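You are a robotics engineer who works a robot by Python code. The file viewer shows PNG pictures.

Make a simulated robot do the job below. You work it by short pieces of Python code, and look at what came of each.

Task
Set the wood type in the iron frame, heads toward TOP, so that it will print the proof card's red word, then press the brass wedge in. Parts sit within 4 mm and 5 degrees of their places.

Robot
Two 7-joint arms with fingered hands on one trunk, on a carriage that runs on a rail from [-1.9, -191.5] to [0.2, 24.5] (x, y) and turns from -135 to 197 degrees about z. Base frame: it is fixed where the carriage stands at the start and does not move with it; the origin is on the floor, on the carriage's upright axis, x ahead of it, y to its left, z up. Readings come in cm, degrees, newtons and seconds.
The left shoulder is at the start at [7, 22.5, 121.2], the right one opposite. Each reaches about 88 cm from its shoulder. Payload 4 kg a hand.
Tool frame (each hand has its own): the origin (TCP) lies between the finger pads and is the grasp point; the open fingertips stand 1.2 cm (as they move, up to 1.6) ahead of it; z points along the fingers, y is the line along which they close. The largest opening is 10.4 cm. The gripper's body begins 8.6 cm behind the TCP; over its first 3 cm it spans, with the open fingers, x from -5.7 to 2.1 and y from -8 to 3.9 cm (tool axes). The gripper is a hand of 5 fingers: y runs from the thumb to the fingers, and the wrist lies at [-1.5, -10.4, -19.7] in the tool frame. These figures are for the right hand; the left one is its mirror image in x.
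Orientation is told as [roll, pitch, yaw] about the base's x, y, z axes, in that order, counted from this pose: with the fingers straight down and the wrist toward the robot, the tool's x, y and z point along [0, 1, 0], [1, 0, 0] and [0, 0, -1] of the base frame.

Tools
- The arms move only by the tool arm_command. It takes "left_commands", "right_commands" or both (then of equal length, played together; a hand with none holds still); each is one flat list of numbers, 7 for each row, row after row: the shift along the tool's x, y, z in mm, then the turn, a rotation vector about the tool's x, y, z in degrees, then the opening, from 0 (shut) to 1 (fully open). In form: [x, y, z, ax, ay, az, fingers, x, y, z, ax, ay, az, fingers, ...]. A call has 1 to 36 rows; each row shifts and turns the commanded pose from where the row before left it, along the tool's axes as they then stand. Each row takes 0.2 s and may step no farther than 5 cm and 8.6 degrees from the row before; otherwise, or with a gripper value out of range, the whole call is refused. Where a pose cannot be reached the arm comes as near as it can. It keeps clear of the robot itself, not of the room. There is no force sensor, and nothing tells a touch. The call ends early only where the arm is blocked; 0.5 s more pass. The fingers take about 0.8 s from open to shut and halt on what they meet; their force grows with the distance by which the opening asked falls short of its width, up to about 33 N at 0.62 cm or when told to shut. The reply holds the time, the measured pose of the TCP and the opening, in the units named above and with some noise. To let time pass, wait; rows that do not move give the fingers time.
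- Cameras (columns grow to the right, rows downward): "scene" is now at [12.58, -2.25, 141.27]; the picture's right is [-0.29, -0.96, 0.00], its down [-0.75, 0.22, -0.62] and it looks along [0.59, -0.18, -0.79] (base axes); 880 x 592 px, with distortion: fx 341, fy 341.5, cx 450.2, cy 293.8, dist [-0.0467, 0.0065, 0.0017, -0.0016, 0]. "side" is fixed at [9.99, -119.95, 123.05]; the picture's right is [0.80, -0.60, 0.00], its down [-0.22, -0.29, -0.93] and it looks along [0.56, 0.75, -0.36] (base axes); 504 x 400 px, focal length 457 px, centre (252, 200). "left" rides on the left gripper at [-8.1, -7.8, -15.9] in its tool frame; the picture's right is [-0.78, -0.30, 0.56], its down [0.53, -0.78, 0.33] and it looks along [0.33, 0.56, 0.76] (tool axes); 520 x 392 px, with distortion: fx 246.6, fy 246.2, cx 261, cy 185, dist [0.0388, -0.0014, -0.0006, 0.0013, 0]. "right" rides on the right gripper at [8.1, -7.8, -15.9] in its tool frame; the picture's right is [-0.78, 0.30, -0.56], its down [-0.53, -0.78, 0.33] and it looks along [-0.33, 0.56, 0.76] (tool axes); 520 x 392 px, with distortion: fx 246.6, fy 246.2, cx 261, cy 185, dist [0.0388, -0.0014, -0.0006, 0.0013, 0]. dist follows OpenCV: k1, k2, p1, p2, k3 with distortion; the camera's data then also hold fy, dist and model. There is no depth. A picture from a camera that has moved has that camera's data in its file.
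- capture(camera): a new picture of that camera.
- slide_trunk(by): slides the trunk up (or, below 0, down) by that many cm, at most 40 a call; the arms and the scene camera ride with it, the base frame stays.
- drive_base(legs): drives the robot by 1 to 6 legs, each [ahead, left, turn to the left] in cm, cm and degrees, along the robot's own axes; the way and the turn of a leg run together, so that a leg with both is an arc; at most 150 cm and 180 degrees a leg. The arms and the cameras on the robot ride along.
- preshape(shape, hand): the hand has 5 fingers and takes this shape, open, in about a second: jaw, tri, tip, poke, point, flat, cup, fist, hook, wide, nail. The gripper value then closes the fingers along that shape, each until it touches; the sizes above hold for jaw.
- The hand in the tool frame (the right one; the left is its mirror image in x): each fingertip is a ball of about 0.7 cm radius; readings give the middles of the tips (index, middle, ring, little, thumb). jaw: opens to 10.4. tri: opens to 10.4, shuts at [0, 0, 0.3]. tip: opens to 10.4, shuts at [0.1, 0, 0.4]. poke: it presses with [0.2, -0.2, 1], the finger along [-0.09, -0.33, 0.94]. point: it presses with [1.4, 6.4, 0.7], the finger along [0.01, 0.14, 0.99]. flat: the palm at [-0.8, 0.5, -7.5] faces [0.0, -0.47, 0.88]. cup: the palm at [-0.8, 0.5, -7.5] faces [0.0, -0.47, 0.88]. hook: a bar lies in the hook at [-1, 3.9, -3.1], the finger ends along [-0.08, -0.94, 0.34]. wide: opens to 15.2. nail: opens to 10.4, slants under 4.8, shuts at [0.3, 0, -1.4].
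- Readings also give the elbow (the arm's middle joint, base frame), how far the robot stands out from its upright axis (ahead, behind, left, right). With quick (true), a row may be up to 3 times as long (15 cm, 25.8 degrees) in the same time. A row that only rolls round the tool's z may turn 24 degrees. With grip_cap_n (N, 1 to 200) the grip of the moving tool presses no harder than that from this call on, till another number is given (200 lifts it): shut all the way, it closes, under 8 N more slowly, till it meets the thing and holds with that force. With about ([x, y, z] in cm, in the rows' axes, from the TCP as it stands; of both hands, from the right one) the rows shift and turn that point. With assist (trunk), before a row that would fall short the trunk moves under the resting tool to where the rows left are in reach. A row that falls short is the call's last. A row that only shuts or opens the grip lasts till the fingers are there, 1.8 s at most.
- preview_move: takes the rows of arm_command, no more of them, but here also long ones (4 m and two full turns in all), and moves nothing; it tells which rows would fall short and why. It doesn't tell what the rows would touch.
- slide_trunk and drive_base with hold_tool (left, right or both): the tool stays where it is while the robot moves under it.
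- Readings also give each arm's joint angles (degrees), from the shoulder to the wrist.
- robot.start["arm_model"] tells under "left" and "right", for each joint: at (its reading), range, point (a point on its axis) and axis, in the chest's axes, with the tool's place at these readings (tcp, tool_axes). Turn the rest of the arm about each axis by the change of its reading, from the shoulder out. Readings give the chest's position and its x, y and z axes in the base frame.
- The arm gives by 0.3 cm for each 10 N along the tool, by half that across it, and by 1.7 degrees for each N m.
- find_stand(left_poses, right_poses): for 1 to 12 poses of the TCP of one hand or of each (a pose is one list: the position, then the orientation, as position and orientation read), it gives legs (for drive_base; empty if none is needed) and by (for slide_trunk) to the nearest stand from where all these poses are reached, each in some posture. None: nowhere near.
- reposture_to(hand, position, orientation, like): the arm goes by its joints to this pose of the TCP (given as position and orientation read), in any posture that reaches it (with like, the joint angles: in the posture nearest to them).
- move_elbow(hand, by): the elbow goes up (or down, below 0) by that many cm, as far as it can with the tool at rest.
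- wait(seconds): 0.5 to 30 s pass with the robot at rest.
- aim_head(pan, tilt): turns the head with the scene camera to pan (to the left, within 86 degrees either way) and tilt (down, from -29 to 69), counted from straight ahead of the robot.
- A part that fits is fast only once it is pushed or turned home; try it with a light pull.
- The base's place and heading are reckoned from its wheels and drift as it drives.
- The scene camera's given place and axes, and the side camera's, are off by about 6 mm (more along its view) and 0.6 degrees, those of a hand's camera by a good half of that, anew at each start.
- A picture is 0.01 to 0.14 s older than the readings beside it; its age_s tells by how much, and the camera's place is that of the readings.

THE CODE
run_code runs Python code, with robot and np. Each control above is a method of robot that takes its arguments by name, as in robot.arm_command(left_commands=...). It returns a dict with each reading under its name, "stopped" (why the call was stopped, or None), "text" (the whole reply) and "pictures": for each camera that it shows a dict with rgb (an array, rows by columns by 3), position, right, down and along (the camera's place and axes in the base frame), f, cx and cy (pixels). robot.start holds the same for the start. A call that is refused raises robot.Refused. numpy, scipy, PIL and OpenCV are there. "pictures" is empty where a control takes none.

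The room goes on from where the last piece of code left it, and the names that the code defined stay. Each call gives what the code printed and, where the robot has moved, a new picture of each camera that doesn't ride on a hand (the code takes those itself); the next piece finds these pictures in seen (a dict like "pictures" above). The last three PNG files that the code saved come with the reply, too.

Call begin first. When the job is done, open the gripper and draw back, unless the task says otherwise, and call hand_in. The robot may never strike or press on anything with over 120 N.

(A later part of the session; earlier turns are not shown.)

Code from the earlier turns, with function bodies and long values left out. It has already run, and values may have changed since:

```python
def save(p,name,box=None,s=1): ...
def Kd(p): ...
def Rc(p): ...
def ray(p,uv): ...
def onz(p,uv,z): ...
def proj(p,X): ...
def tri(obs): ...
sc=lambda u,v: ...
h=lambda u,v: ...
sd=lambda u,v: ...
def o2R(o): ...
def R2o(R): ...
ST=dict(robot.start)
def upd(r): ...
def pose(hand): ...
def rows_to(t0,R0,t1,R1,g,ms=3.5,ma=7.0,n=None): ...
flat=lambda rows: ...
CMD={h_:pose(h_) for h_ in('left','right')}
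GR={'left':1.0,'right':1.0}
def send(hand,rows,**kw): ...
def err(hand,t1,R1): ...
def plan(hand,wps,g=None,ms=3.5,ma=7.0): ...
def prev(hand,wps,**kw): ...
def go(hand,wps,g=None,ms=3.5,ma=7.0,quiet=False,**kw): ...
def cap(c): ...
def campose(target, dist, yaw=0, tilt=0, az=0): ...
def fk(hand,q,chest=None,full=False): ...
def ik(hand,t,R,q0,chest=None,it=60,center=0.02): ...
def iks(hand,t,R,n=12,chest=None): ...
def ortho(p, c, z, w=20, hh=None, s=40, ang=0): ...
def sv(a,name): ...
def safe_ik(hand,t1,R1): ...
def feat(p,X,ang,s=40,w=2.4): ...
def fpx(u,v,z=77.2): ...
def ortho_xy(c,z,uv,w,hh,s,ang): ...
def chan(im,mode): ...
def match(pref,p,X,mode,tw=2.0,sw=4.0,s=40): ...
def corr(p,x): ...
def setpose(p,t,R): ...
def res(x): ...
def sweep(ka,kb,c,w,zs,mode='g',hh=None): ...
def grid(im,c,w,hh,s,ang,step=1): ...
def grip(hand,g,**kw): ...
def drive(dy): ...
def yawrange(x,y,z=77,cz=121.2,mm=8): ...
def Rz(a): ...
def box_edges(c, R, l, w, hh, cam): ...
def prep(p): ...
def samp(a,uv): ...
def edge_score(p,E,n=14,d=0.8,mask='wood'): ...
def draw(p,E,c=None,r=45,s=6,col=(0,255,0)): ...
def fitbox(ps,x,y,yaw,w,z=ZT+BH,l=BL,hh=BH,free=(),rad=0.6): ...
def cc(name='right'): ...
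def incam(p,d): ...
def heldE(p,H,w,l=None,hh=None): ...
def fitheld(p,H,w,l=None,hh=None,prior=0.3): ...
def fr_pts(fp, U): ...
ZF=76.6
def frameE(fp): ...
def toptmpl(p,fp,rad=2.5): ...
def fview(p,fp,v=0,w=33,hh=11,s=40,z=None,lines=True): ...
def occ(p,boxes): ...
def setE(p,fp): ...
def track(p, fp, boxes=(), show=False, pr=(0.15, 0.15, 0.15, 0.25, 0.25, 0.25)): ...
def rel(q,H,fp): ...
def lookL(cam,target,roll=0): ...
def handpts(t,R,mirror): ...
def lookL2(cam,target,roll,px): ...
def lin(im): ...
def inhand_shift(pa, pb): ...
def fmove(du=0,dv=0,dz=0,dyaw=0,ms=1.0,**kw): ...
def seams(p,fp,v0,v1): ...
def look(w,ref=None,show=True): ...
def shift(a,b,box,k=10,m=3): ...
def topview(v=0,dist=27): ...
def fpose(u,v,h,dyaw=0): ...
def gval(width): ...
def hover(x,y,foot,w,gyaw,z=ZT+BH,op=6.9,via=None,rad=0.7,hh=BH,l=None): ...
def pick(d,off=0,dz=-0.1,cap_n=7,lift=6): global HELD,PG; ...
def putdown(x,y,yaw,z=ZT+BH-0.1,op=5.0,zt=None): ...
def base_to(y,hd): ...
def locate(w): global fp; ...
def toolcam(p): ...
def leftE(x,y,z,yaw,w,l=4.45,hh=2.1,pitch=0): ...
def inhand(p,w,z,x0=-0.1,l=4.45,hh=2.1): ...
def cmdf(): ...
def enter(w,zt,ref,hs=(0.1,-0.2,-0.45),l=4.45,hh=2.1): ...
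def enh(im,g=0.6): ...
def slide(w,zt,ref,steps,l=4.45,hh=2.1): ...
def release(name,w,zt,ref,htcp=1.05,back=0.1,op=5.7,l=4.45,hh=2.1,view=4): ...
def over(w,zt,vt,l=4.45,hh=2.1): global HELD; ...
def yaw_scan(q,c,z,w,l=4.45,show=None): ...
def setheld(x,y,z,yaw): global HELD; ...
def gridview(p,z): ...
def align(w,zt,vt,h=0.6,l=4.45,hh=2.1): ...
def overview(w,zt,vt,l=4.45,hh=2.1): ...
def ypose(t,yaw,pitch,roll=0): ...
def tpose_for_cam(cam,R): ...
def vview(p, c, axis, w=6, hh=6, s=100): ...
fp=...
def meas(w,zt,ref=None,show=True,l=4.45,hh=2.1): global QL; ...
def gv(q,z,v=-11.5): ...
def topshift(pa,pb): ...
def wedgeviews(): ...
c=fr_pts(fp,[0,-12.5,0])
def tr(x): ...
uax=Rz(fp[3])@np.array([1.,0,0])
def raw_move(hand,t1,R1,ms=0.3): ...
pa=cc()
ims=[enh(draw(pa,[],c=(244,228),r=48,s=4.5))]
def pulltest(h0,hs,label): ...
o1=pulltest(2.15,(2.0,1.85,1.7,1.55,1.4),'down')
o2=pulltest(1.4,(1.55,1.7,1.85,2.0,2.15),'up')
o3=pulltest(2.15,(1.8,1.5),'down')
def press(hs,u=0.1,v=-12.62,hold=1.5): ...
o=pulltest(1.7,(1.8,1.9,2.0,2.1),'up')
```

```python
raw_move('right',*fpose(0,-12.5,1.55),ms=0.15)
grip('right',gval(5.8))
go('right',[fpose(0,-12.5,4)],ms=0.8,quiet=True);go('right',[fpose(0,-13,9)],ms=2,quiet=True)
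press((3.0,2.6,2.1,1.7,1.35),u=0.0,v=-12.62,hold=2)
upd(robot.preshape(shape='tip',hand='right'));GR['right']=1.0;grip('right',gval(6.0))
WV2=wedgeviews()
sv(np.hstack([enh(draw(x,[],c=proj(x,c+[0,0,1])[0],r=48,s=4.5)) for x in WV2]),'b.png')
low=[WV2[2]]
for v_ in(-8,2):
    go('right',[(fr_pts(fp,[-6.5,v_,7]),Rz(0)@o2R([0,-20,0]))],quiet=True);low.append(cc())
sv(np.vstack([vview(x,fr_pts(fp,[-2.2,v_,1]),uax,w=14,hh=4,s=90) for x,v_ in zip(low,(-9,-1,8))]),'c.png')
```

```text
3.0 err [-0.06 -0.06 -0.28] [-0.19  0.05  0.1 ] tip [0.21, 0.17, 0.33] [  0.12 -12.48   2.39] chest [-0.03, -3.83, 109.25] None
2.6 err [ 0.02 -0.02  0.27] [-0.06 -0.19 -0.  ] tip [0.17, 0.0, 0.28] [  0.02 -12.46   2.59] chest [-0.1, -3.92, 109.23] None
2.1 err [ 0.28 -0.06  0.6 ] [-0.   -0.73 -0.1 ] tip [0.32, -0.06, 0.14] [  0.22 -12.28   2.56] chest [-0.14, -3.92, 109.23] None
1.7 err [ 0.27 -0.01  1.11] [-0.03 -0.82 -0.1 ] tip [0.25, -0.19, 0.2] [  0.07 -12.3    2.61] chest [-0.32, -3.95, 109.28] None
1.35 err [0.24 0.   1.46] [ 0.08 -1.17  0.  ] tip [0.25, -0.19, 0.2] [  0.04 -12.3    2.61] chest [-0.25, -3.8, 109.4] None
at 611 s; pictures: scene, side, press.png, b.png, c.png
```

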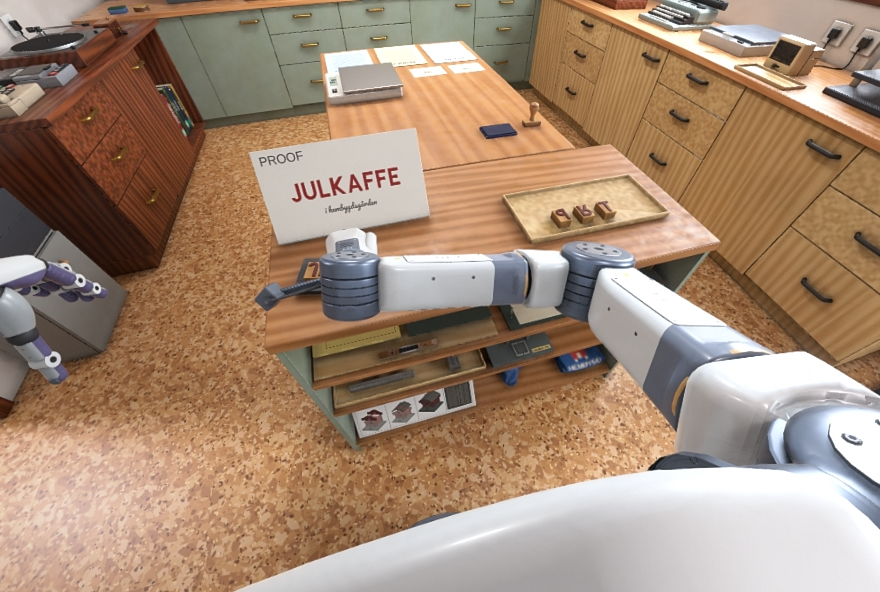

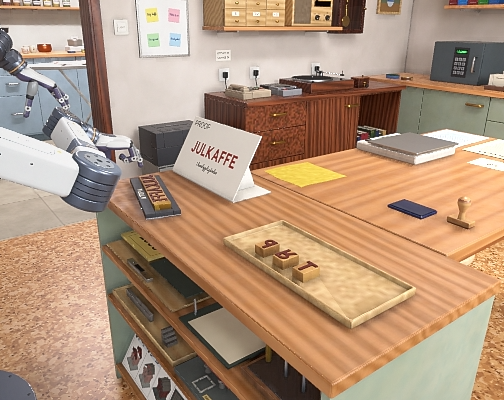

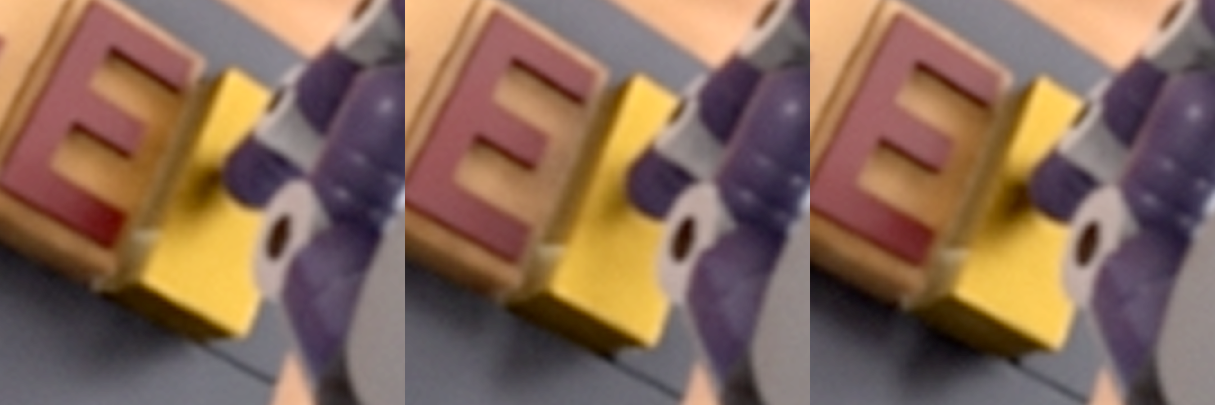

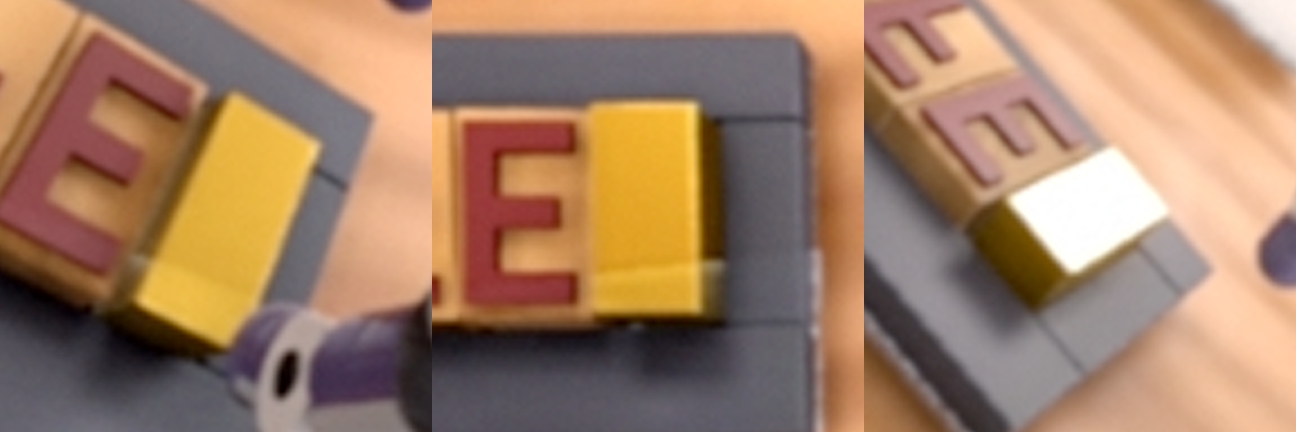

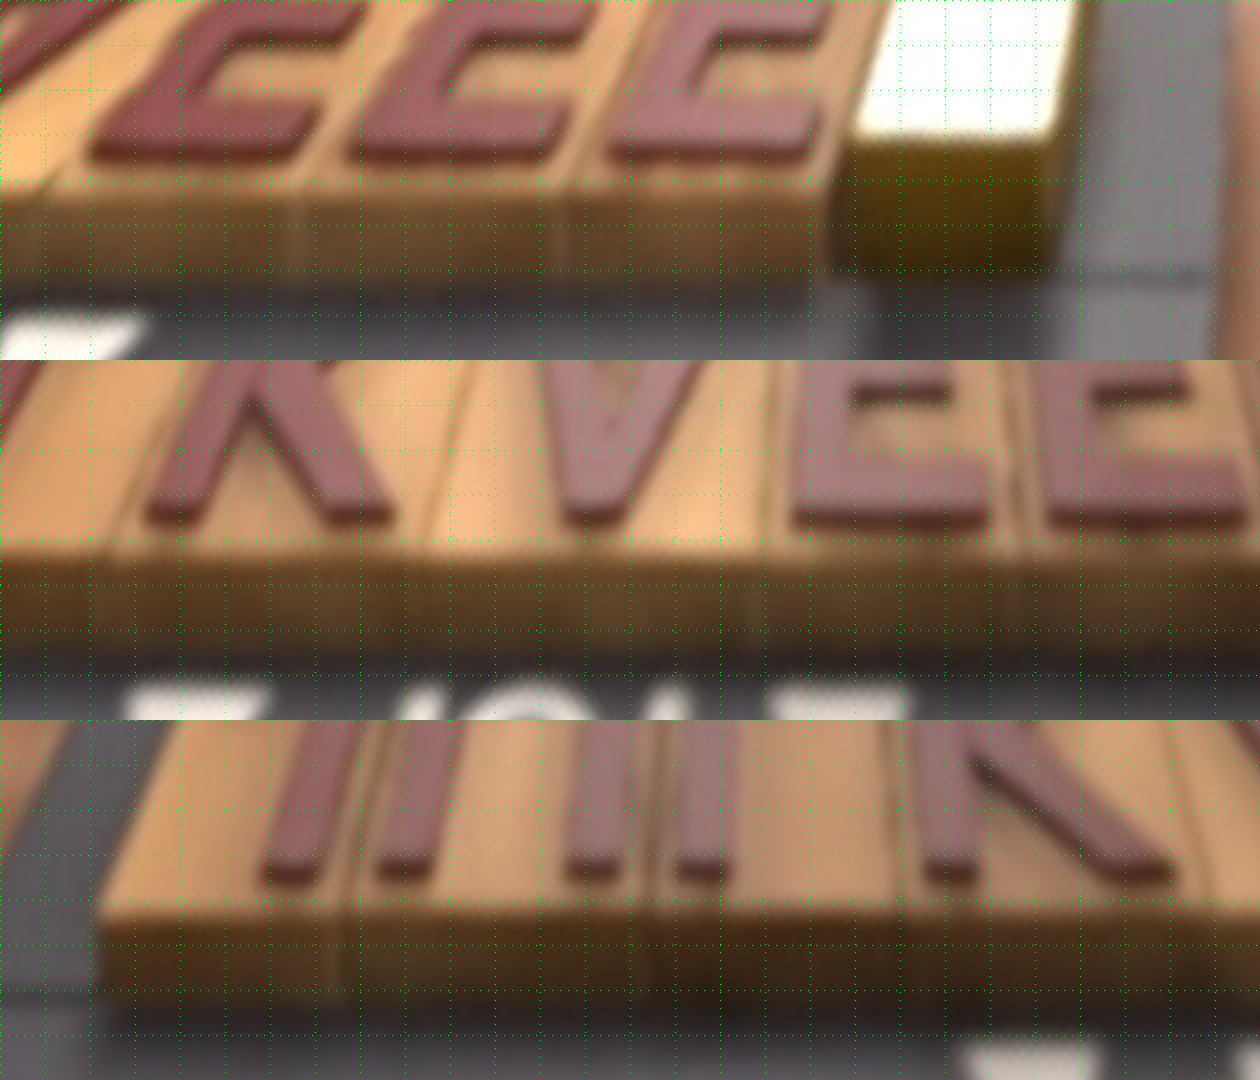

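```python
t,R=CMD['right'];t1,R1=campose(fr_pts(fp,[-6,-10,0]),32,-30)
go('right',[(t+[0,0,5],None),(t1,R1)],quiet=True);pf=cc();q=tr(pf)
im=fview(q,fp,z=77.5,lines=False);sv(np.vstack([im,im[::-1]]),'a.png')
go('right',[([50,-32,98],[0,0,0])],quiet=True)
upd(robot.preshape(shape='jaw',hand='right'));grip('right',1.0,grip_cap_n=200)
go('right',[([42,-42,102],[0,0,0])]);upd(robot.wait(seconds=2))
s=cap('scene');save(s,'b.png',(240,110,730,330),2.6)
```

```text
right at [41.77, -41.94, 101.89] [-0.3, 0.1, -0.1] err [-0.23  0.06 -0.11] [-0.3  0.1 -0.1] open 9.86 q [56.1, 94.6, -31.9, 128.5, 85.5, -77.3, 36.5]
at 621 s; pictures: scene, side, a.png, b.png
```

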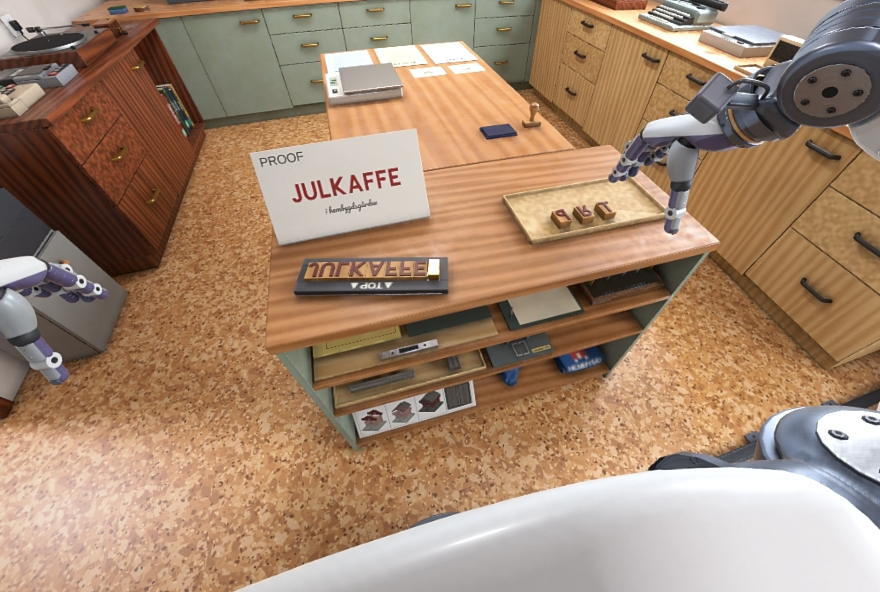

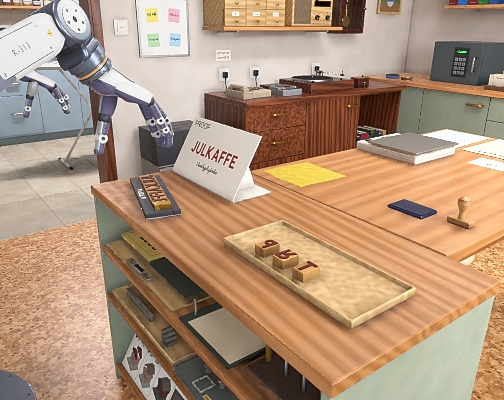

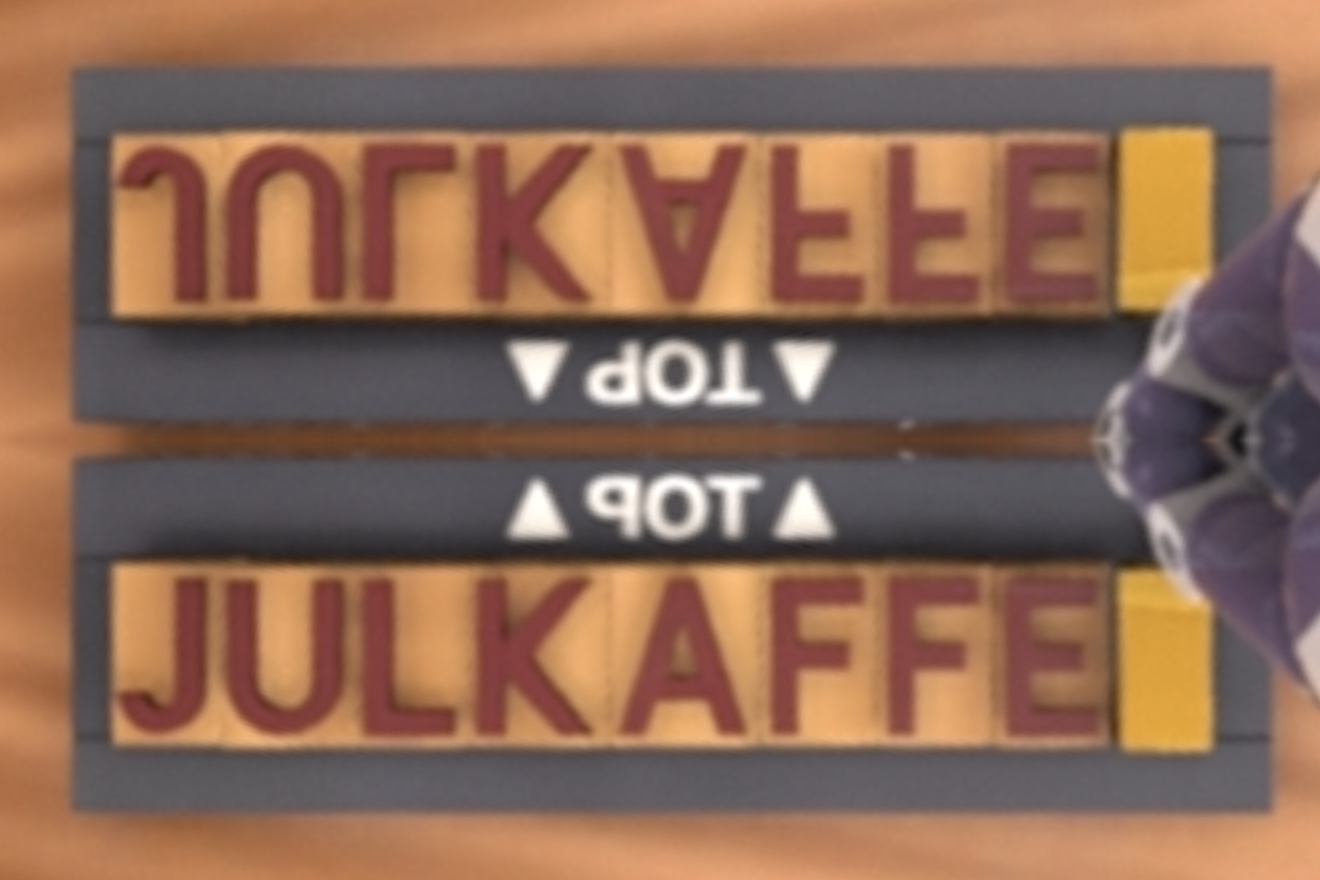

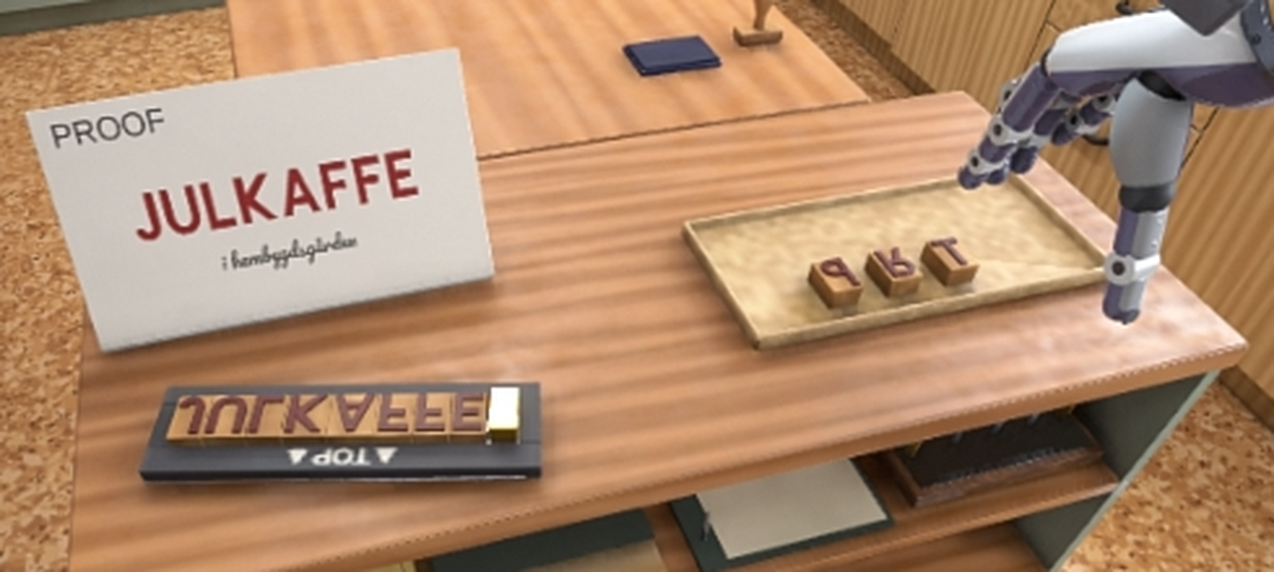

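Request:
hand_in()

```text
Handed in.
```

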